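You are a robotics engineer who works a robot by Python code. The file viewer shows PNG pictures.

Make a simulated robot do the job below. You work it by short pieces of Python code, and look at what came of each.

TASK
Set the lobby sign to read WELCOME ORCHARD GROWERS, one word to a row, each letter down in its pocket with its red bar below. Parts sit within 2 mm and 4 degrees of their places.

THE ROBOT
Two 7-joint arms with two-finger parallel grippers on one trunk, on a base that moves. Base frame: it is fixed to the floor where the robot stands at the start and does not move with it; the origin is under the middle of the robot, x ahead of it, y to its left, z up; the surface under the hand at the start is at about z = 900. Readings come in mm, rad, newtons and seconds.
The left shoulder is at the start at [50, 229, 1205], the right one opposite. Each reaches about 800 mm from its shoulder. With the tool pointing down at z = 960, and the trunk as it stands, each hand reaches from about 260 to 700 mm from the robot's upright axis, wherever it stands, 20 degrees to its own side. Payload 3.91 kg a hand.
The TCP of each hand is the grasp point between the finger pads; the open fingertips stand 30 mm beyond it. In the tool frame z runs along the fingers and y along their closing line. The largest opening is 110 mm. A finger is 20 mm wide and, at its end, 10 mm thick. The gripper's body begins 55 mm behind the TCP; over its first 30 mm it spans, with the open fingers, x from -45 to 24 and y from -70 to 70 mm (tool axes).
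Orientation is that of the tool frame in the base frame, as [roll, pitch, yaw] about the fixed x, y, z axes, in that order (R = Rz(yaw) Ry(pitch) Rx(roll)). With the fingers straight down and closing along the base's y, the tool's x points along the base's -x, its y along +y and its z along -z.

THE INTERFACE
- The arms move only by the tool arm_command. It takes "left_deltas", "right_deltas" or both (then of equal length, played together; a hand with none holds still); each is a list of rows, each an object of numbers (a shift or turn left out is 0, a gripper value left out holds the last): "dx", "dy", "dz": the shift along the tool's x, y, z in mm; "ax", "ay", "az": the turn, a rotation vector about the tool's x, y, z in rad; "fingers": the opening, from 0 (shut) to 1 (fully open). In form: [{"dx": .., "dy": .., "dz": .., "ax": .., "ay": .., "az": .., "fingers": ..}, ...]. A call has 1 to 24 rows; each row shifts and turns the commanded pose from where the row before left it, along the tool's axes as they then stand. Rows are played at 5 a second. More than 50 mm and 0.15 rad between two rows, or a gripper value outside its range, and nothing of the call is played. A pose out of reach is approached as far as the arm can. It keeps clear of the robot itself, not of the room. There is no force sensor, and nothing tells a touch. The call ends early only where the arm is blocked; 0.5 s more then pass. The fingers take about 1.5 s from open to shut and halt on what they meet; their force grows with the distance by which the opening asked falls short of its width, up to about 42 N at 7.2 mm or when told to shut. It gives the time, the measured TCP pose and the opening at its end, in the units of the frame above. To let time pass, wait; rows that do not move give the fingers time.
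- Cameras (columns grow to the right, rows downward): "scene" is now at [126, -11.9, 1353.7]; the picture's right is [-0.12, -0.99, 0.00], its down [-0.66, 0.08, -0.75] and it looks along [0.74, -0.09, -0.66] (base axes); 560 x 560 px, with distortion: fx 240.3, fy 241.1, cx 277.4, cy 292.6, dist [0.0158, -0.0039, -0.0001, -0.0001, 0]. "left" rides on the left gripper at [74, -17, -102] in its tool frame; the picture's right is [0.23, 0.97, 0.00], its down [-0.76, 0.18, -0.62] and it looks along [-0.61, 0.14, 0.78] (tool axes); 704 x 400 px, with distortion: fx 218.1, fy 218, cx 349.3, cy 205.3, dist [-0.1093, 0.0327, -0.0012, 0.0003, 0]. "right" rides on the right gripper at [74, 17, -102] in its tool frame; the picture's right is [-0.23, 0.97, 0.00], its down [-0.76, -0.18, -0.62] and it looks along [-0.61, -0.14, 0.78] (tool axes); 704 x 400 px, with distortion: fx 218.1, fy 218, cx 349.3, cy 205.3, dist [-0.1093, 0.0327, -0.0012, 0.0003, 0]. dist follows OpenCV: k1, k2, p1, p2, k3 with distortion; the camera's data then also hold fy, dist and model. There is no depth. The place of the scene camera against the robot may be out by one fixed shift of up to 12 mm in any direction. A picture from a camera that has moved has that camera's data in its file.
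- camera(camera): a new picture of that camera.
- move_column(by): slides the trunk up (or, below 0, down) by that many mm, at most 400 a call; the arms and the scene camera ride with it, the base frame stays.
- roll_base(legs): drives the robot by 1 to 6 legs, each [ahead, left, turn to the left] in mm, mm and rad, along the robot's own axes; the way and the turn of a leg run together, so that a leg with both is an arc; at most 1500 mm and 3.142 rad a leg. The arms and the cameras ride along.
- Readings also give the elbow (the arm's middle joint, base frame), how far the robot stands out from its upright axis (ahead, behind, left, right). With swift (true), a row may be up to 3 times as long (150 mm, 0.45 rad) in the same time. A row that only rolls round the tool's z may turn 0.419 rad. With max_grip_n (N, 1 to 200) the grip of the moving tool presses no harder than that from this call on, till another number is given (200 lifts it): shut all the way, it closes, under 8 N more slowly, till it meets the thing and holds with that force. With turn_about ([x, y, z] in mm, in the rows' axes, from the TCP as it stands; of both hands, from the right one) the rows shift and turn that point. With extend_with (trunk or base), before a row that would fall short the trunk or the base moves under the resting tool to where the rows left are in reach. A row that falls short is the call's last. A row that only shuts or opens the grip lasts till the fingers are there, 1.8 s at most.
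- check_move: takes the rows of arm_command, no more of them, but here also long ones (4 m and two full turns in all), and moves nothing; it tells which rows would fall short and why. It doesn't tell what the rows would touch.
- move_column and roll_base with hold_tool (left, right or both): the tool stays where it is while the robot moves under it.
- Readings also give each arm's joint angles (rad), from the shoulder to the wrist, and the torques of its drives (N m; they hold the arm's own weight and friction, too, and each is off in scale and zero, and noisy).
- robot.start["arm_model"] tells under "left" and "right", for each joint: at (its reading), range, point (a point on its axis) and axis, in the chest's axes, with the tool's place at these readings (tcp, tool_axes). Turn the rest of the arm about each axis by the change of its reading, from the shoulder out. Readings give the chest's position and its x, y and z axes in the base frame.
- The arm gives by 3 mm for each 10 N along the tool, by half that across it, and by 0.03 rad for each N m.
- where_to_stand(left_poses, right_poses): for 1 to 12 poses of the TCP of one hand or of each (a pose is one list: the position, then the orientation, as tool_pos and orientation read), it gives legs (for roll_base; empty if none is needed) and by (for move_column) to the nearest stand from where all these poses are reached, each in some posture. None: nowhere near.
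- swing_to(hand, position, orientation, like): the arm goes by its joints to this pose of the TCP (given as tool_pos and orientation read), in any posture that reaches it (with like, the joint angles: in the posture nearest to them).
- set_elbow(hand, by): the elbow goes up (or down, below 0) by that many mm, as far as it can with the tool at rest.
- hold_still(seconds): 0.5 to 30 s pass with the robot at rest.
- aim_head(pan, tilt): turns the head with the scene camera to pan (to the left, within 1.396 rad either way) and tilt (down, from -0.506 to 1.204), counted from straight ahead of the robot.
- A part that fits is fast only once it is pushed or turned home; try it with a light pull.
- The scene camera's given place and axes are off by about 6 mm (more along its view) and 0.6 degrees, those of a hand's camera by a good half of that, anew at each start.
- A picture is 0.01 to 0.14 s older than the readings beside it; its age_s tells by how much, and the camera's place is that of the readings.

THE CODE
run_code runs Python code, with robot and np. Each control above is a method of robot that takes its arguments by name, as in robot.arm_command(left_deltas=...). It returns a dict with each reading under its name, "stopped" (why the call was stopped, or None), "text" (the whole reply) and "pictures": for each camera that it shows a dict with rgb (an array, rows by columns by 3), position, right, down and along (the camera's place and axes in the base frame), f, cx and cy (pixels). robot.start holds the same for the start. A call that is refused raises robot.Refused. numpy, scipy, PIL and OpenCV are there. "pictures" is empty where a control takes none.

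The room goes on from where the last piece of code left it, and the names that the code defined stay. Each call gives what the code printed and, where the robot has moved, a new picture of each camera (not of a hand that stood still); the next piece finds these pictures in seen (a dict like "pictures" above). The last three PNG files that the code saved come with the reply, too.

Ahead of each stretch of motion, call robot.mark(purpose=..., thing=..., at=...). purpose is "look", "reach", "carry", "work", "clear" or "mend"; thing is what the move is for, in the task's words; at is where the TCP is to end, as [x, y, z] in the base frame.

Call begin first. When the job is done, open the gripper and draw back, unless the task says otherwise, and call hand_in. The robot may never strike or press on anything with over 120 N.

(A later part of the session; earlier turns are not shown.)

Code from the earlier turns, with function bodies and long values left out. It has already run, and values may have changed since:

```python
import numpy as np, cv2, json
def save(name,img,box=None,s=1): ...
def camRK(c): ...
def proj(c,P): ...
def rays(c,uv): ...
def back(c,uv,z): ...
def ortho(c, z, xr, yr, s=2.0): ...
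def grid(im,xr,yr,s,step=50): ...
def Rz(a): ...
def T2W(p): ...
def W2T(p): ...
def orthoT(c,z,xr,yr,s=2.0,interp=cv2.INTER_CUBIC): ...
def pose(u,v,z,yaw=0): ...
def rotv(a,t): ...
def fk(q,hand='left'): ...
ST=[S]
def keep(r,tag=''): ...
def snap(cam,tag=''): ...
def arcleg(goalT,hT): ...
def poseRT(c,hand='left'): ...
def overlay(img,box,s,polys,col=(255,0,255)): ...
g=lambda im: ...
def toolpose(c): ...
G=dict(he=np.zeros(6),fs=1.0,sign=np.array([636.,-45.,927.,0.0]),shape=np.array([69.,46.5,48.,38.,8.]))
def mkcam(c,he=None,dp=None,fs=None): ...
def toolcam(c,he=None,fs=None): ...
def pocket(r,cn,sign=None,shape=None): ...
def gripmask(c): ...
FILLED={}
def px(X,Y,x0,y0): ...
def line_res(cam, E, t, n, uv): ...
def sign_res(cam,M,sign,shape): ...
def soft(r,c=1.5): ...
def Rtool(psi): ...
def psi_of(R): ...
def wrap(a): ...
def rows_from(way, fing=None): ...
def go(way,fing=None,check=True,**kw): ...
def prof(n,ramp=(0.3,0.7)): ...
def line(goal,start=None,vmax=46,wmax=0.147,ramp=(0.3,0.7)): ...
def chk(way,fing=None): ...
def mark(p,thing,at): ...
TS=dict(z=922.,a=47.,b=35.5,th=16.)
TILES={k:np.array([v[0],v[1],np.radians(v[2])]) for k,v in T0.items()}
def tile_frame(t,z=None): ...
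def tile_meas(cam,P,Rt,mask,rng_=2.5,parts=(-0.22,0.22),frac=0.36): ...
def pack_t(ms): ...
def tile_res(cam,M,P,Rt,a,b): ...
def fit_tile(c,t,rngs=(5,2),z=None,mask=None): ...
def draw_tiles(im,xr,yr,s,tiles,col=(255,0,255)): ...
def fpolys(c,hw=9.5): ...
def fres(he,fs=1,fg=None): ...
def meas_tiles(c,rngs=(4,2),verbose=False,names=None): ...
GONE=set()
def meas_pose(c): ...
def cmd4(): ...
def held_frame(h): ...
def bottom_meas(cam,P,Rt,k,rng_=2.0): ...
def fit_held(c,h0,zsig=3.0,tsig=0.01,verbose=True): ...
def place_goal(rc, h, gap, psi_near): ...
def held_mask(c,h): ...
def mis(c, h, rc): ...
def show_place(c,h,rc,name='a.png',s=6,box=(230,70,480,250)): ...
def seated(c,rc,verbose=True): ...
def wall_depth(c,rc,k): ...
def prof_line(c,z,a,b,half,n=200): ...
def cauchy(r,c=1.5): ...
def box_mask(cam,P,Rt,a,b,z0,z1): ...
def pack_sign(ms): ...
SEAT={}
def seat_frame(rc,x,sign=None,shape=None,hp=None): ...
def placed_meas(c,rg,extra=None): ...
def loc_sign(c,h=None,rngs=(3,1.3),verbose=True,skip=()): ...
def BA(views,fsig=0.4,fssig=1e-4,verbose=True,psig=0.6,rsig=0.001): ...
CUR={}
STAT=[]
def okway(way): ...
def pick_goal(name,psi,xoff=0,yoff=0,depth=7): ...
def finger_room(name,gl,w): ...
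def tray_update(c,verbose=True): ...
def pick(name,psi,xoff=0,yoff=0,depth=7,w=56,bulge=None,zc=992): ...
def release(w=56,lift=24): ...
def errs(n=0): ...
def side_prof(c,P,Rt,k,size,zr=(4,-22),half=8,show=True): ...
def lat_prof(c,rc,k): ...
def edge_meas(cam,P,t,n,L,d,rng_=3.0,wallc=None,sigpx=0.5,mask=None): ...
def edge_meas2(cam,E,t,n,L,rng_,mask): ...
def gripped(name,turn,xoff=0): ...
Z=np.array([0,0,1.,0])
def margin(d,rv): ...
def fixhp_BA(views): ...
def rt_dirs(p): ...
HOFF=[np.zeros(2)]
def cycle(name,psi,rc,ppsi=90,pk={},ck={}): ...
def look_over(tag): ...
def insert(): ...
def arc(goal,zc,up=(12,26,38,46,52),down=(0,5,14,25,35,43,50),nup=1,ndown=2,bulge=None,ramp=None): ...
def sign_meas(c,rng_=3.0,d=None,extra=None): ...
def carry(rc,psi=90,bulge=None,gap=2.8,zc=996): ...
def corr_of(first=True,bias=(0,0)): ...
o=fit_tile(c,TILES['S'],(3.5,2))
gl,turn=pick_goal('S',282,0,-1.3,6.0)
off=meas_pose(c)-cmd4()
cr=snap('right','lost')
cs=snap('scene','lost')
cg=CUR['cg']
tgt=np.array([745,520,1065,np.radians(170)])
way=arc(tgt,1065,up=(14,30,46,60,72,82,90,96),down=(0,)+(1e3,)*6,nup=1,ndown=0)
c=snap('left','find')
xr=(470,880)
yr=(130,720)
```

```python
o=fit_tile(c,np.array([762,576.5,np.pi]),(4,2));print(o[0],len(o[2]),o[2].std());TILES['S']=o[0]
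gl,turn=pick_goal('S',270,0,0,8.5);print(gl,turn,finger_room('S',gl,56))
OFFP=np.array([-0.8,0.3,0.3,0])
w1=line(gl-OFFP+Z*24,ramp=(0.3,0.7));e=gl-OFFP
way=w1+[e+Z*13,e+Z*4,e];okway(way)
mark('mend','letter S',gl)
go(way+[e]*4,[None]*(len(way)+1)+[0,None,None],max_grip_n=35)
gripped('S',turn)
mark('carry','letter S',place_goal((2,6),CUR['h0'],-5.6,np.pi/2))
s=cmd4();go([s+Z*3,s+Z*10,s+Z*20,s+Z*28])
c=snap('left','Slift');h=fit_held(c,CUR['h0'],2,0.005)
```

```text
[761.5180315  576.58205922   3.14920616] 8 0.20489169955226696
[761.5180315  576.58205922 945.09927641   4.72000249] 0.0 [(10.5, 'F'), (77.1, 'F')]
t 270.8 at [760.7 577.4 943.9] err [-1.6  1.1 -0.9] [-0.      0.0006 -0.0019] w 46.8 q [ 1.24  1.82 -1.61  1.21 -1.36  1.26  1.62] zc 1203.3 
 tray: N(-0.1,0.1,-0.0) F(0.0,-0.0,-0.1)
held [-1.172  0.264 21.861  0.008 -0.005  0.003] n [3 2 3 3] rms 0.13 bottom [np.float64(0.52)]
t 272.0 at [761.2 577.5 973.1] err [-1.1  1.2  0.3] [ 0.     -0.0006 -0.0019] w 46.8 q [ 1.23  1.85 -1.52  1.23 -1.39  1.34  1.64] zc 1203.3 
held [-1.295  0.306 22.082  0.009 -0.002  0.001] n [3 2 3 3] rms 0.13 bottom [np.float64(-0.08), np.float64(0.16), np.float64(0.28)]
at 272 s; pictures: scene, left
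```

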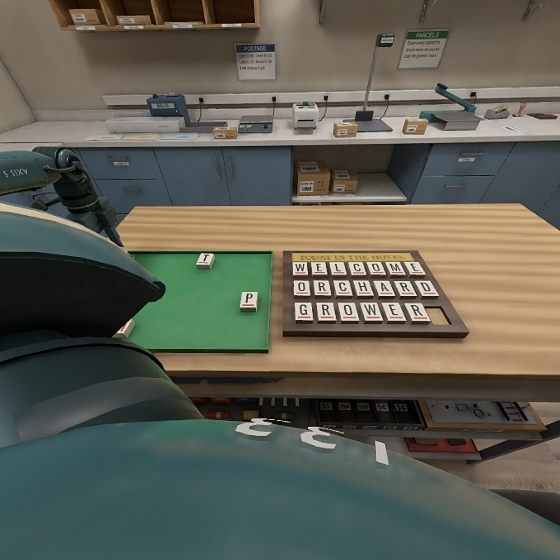

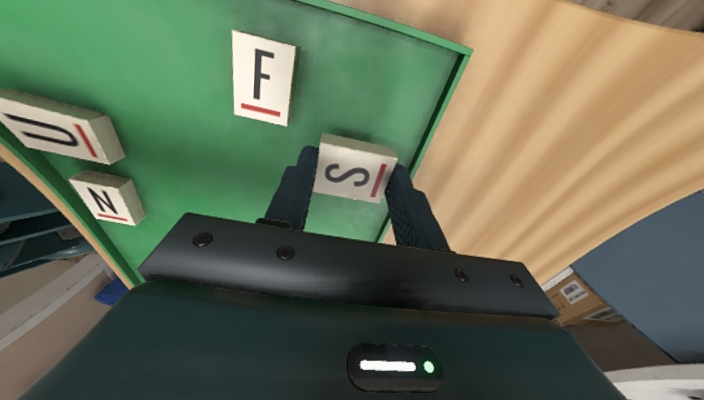

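```python
CUR['h0']=np.array([h[0],0.1,h[2],0.006,0,0]);rc=CUR['rc']=(2,6)
gl=place_goal(rc,CUR['h0'],2.8,np.pi/2);hov=gl-np.array([-0.7+0.3,0.7-0.7+0.7,0.3,0])-np.r_[0.5*rt_dirs(gl)[0],0,0]
s=cmd4();mid=s+(hov-s)*0.46;mid[2]=992
go(arc(mid,992,up=(7,13,17,20),down=(0,)+(1e3,)*6,nup=0,ndown=0,ramp=(0.2,0.5,0.8)))
c=snap('left','Smid');h=fit_held(c,CUR['h0'],2,0.005);assert 45<ST[0]['left_width']<49 and abs(h[2]-CUR['h0'][2])<0.8
way=arc(hov,992,up=(1e3,),nup=0,ramp=(0.2,0.5,0.8));okway(way);go(way)
assert 45<ST[0]['left_width']<49
look_over('over');print(mis(CUR['c'],fit_held(CUR['c'],CUR['h0'],2,0.005),(2,6)))
```

```text
t 275.0 at [673.6 222.2 992.7] err [-1.7 -0.5  0.7] [-0.0033 -0.0024  0.0025] w 46.8 q [ 1.24  1.45 -1.29  2.   -1.63  1.54  1.36] zc 1206.2 
held [-0.882  0.375 21.862  0.006  0.    -0.001] n [2 1 0 3] rms 0.11 bottom [np.float64(-0.26), np.float64(-0.2), np.float64(-0.2)]
t 278.8 at [ 573.1 -189.9  964.7] err [-0.   2.5  0.8] [-0.0051 -0.0035 -0.0001] w 46.8 q [ 1.42  0.09 -1.47  0.99 -1.74  1.56  0.01] zc 1204.3 
 loc: pocket edges 0 tile edges 23 mad 0.27 dp [ 0.0032 -1.1644 -0.0923 -0.0006 -0.0003  0.0012]
 MIS over [0.59 0.34 2.35] [ 0.0008 -0.0055 -0.0013] held [-1.2  0.2 22.1] tq 20.89
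held [-1.18   0.17  22.1    0.004 -0.006  0.001] n [2 3 3 3] rms 0.15 bottom [np.float64(0.04), np.float64(0.04), np.float64(0.1)]
(array([0.59105239, 0.3397733 , 2.34210107]), array([ 0.00080858, -0.00545931, -0.00127631]))
at 279 s; pictures: scene, left, a.png
```

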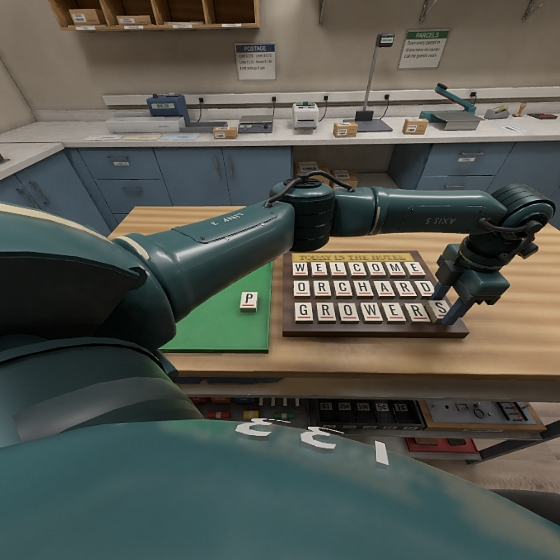

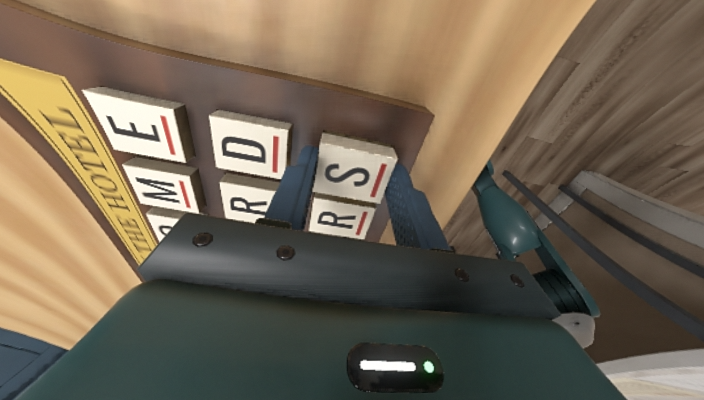

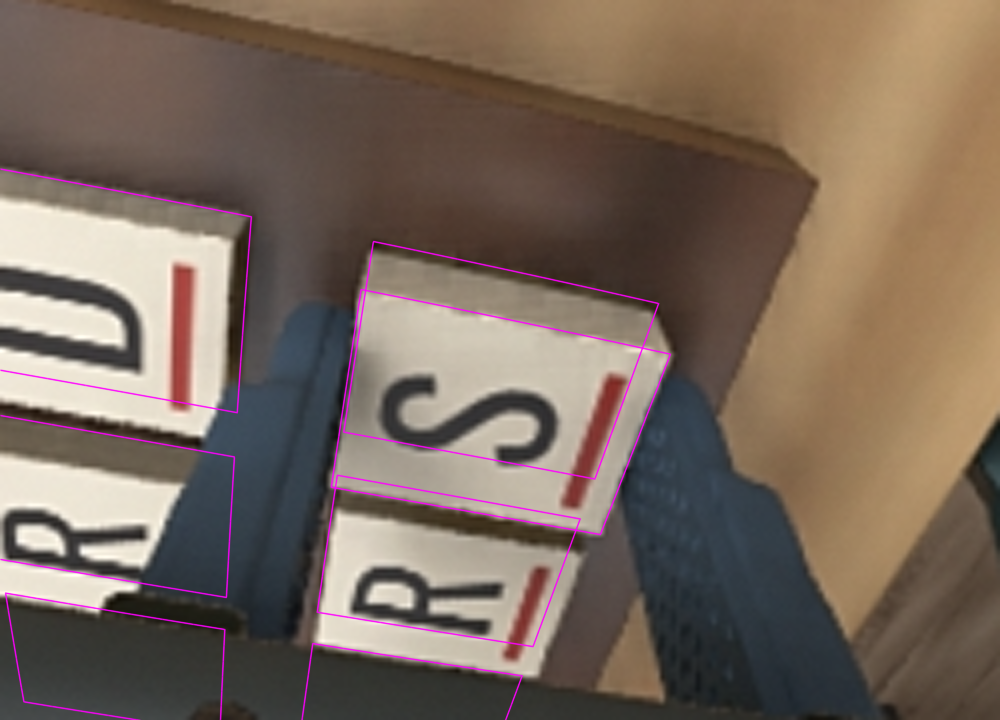

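```python
if insert():release()
```

```text
corr radial -0.04 tang 0.54
t 279.4 at [ 570.8 -191.5  963.6] err [-1.8  1.2  0.8] [-0.0051 -0.0035 -0.0008] w 46.8 q [ 1.42  0.09 -1.48  1.   -1.74  1.56  0.02] zc 1204.3 
 MIS near [-1.13  0.41  0.98] [ 0.0014 -0.0061 -0.0016] held [-1.3  0.2 22.2] tq 21.11
t 280.4 at [ 572.4 -191.2  960.8] err [-1.3  1.8  1.5] [-0.005  -0.0035 -0.0018] w 46.8 q [ 1.42  0.08 -1.48  0.99 -1.75  1.55  0.01] zc 1204.3 
 MIS in [-0.15 -0.22 -1.11] [-0.0002 -0.0045 -0.0017] held [-1.2  0.2 22.1] tq 20.94
t 280.9 at [ 571.8 -192.3  956.4] err [-1.9  0.7  2.1] [-0.002  -0.0026  0.0002] w 46.8 q [ 1.41  0.08 -1.48  0.97 -1.75  1.55  0.  ] zc 1204.3 
 MIS down [-0.02 -0.18 -5.54] [ 0.0037 -0.0041 -0.0011] held [-1.2  0.2 22. ] tq 20.3
t 282.2 at [ 571.8 -192.1  978.2] err [-1.9  0.8 -0.1] [-0.0021 -0.0046  0.0002] w 55.8 q [ 1.45  0.08 -1.46  1.   -1.73  1.58  0.02] zc 1204.3 
 loc: pocket edges 0 tile edges 39 mad 0.29 dp [ 0.0764 -0.3268  0.0101 -0.     -0.      0.0002]
seated (2, 6) [-0.139 -0.17  10.276  0.003] [3 3 3 3] 0.15
at 282 s; pictures: scene, left, a.png
```

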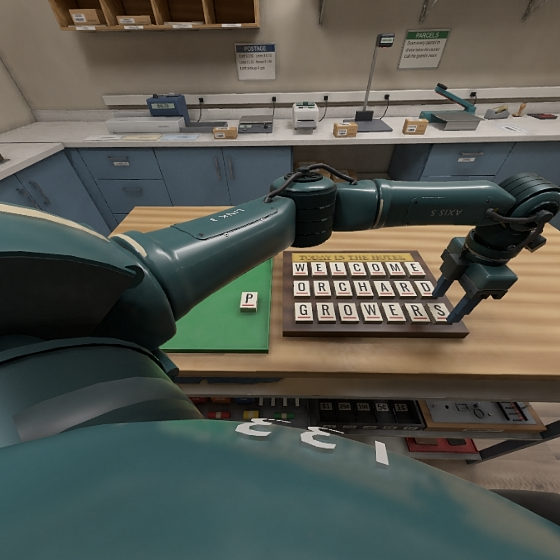

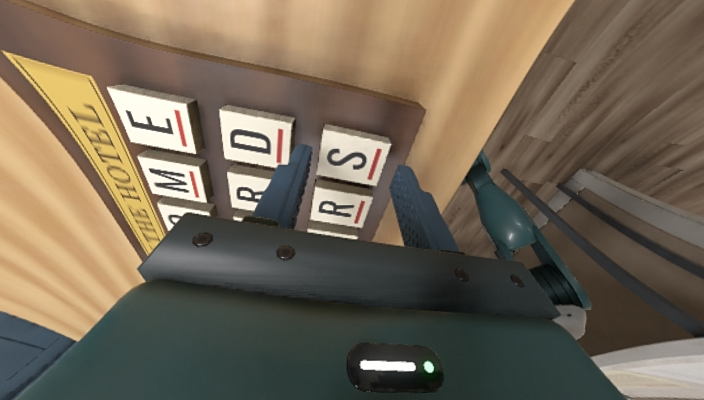

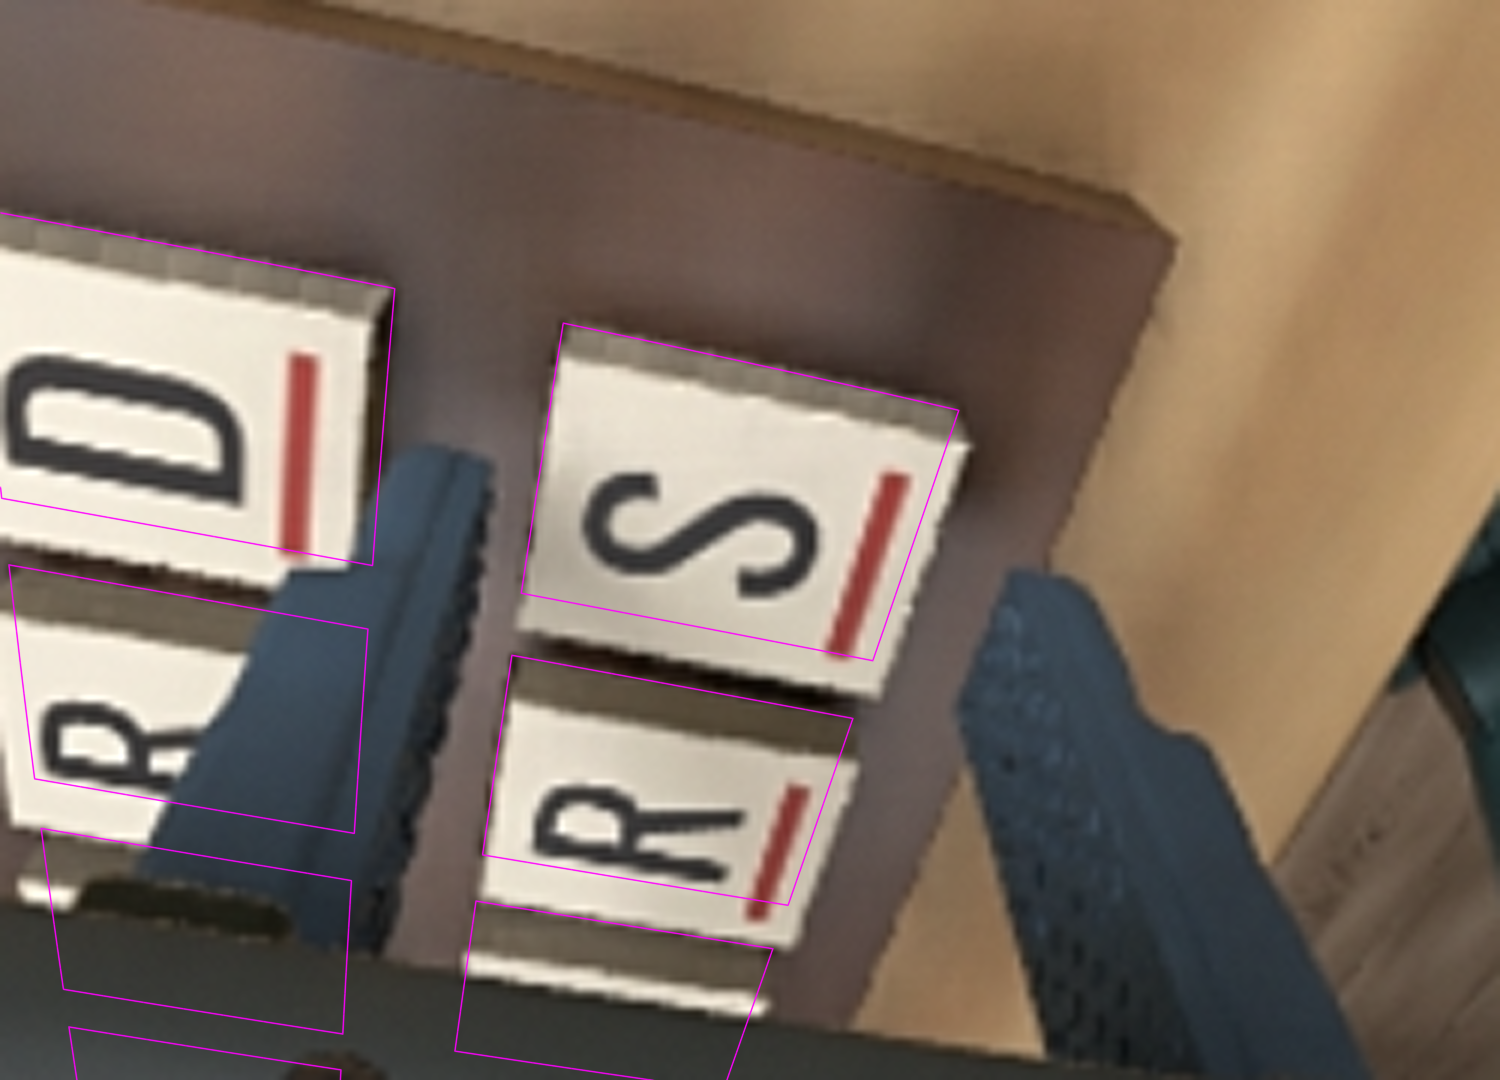

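```python
tgt=np.array([625,-135,1130,np.radians(85)])
way=line(tgt);okway(way);mark('clear','lobby sign',tgt)
go(way,[None,None,110]+[None]*(len(way)-3))
c=snap('left','final');loc_sign(c,None,(2.4,1.5));cs=snap('scene','final')
xr=(520,815);yr=(-255,155)
save('a.png',orthoT(mkcam(c),G['sign'][2]+11,xr,yr,3.2))
save('b.png',cs['rgb'],(270,235,480,345),6)
cam=mkcam(c)
for rc in sorted(FILLED):
    M=c['PM'].get(rc);x=SEAT[rc]
    print(rc,FILLED[rc],x[:2].round(2),round(np.degrees(x[2]),2),None if M is None else (len(M['k']),abs(tile_res(cam,M,*seat_frame(rc,x),TS['a'],TS['b'])).max().round(2)))
```

```text
t 284.0 at [ 623.2 -135.  1131.3] err [-1.8 -0.   1.3] [-0.0023 -0.0034 -0.0014] w 110.0 q [ 1.68  0.26 -1.35  1.08 -1.59  1.83 -0.13] zc 1204.3 
 loc: pocket edges 0 tile edges 132 mad 0.33 dp [-0.1134  0.68    0.0813  0.0005 -0.0003  0.0038]
(0, 0) W2 [-0.27  0.4 ] 0.11 None
(0, 1) E3 [0.22 0.23] 0.25 (6, np.float64(0.39))
(0, 2) L [-0.2   0.38] 0.16 (7, np.float64(0.4))
(0, 3) C2 [-0.49 -0.22] -0.21 (4, np.float64(0.14))
(0, 4) O2 [0.16 0.04] -0.02 (6, np.float64(0.26))
(0, 5) M [0.16 0.17] 0.07 (8, np.float64(0.39))
(0, 6) E2 [ 0.18 -0.02] -0.31 (8, np.float64(0.41))
(1, 0) O1 [0.07 0.19] -0.46 None
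(1, 1) R3 [0.41 0.1 ] -0.15 (6, np.float64(0.31))
(1, 2) C1 [ 0.39 -0.46] -0.22 (8, np.float64(0.21))
(1, 3) H [0.36 0.31] 0.18 (8, np.float64(0.24))
(1, 4) A [-0.4  0.3] 0.37 (8, np.float64(0.36))
(1, 5) R2 [-0.51  0.11] 0.12 (8, np.float64(0.21))
(1, 6) D [-0.09 -0.23] -0.25 (8, np.float64(0.39))
(2, 0) G [ 0.12 -0.38] 0.06 (1, np.float64(0.23))
(2, 1) R4 [ 0.09 -0.42] 0.13 (6, np.float64(0.46))
(2, 2) O3 [-0.37  0.04] -0.04 (8, np.float64(0.41))
(2, 3) W1 [ 0.53 -0.63] 0.18 (8, np.float64(0.2))
(2, 4) E1 [0.45 0.04] -0.09 (8, np.float64(0.26))
(2, 5) R1 [-0.42 -0.59] 0.09 (8, np.float64(0.21))
(2, 6) S [-0.02 -0.52] -0.02 (8, np.float64(0.31))
at 284 s; pictures: scene, left, a.png, b.png
```

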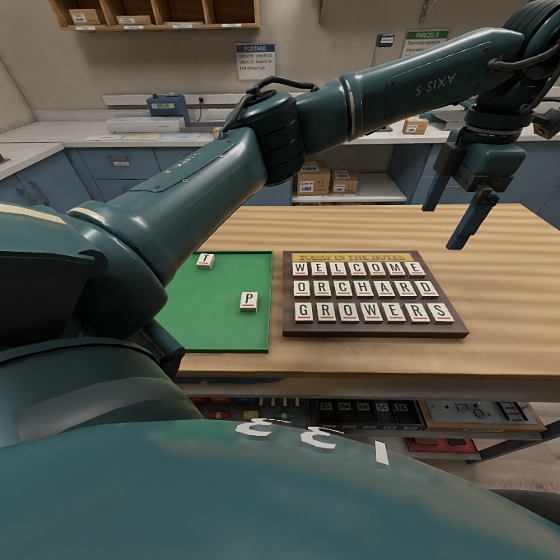

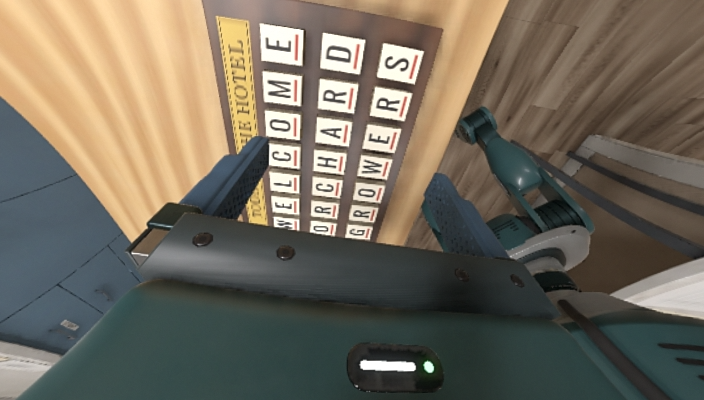

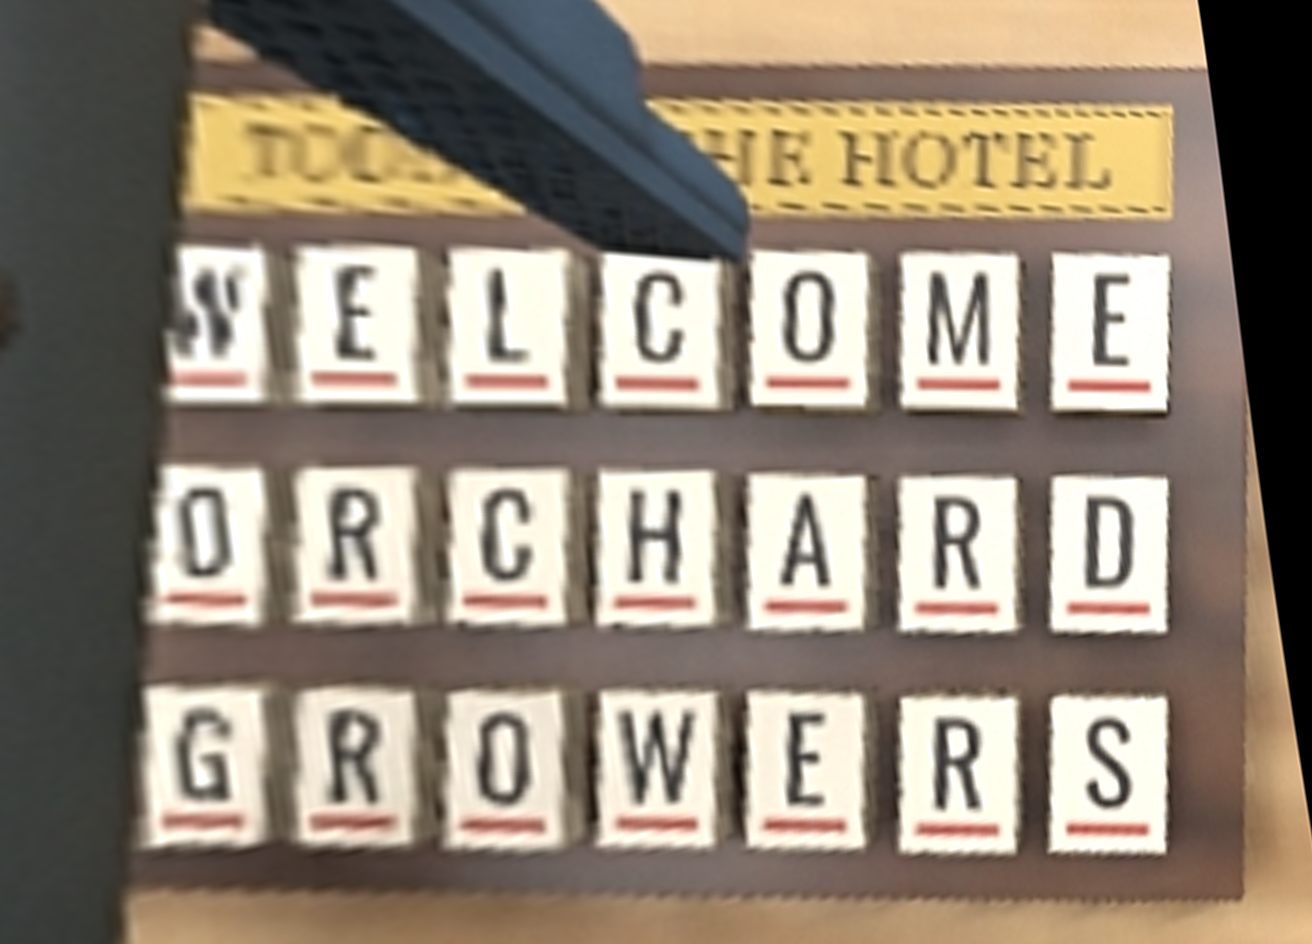

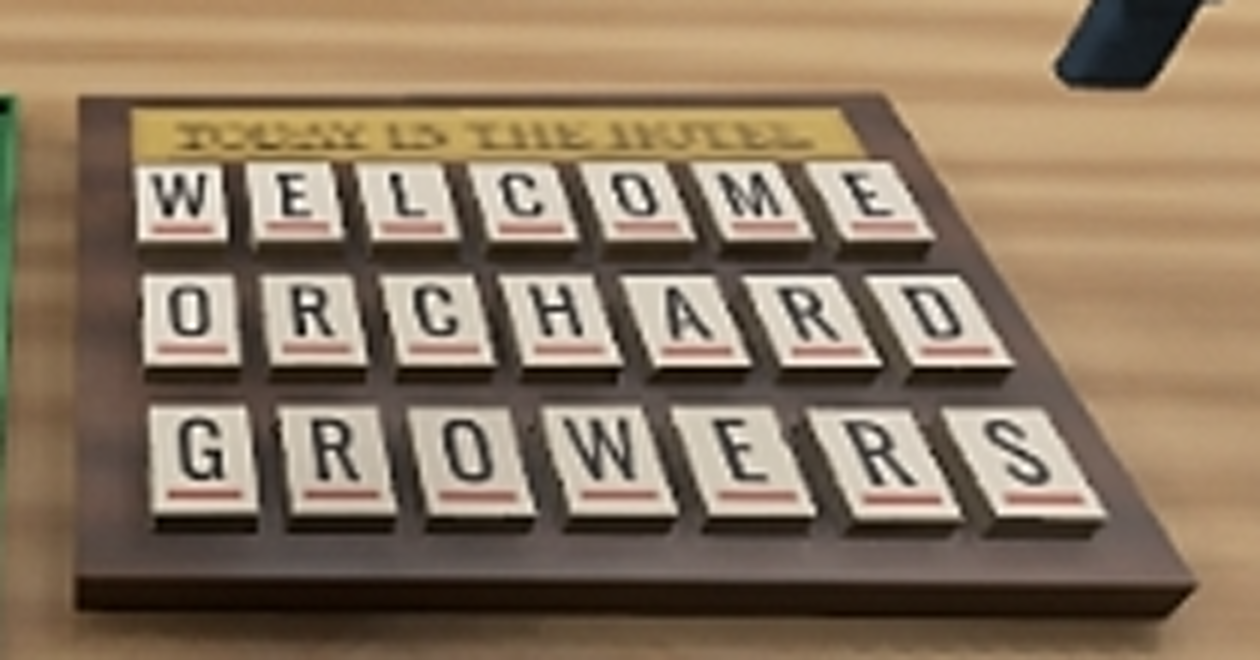

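Request:
hand_in()

```text
Handed in.
```

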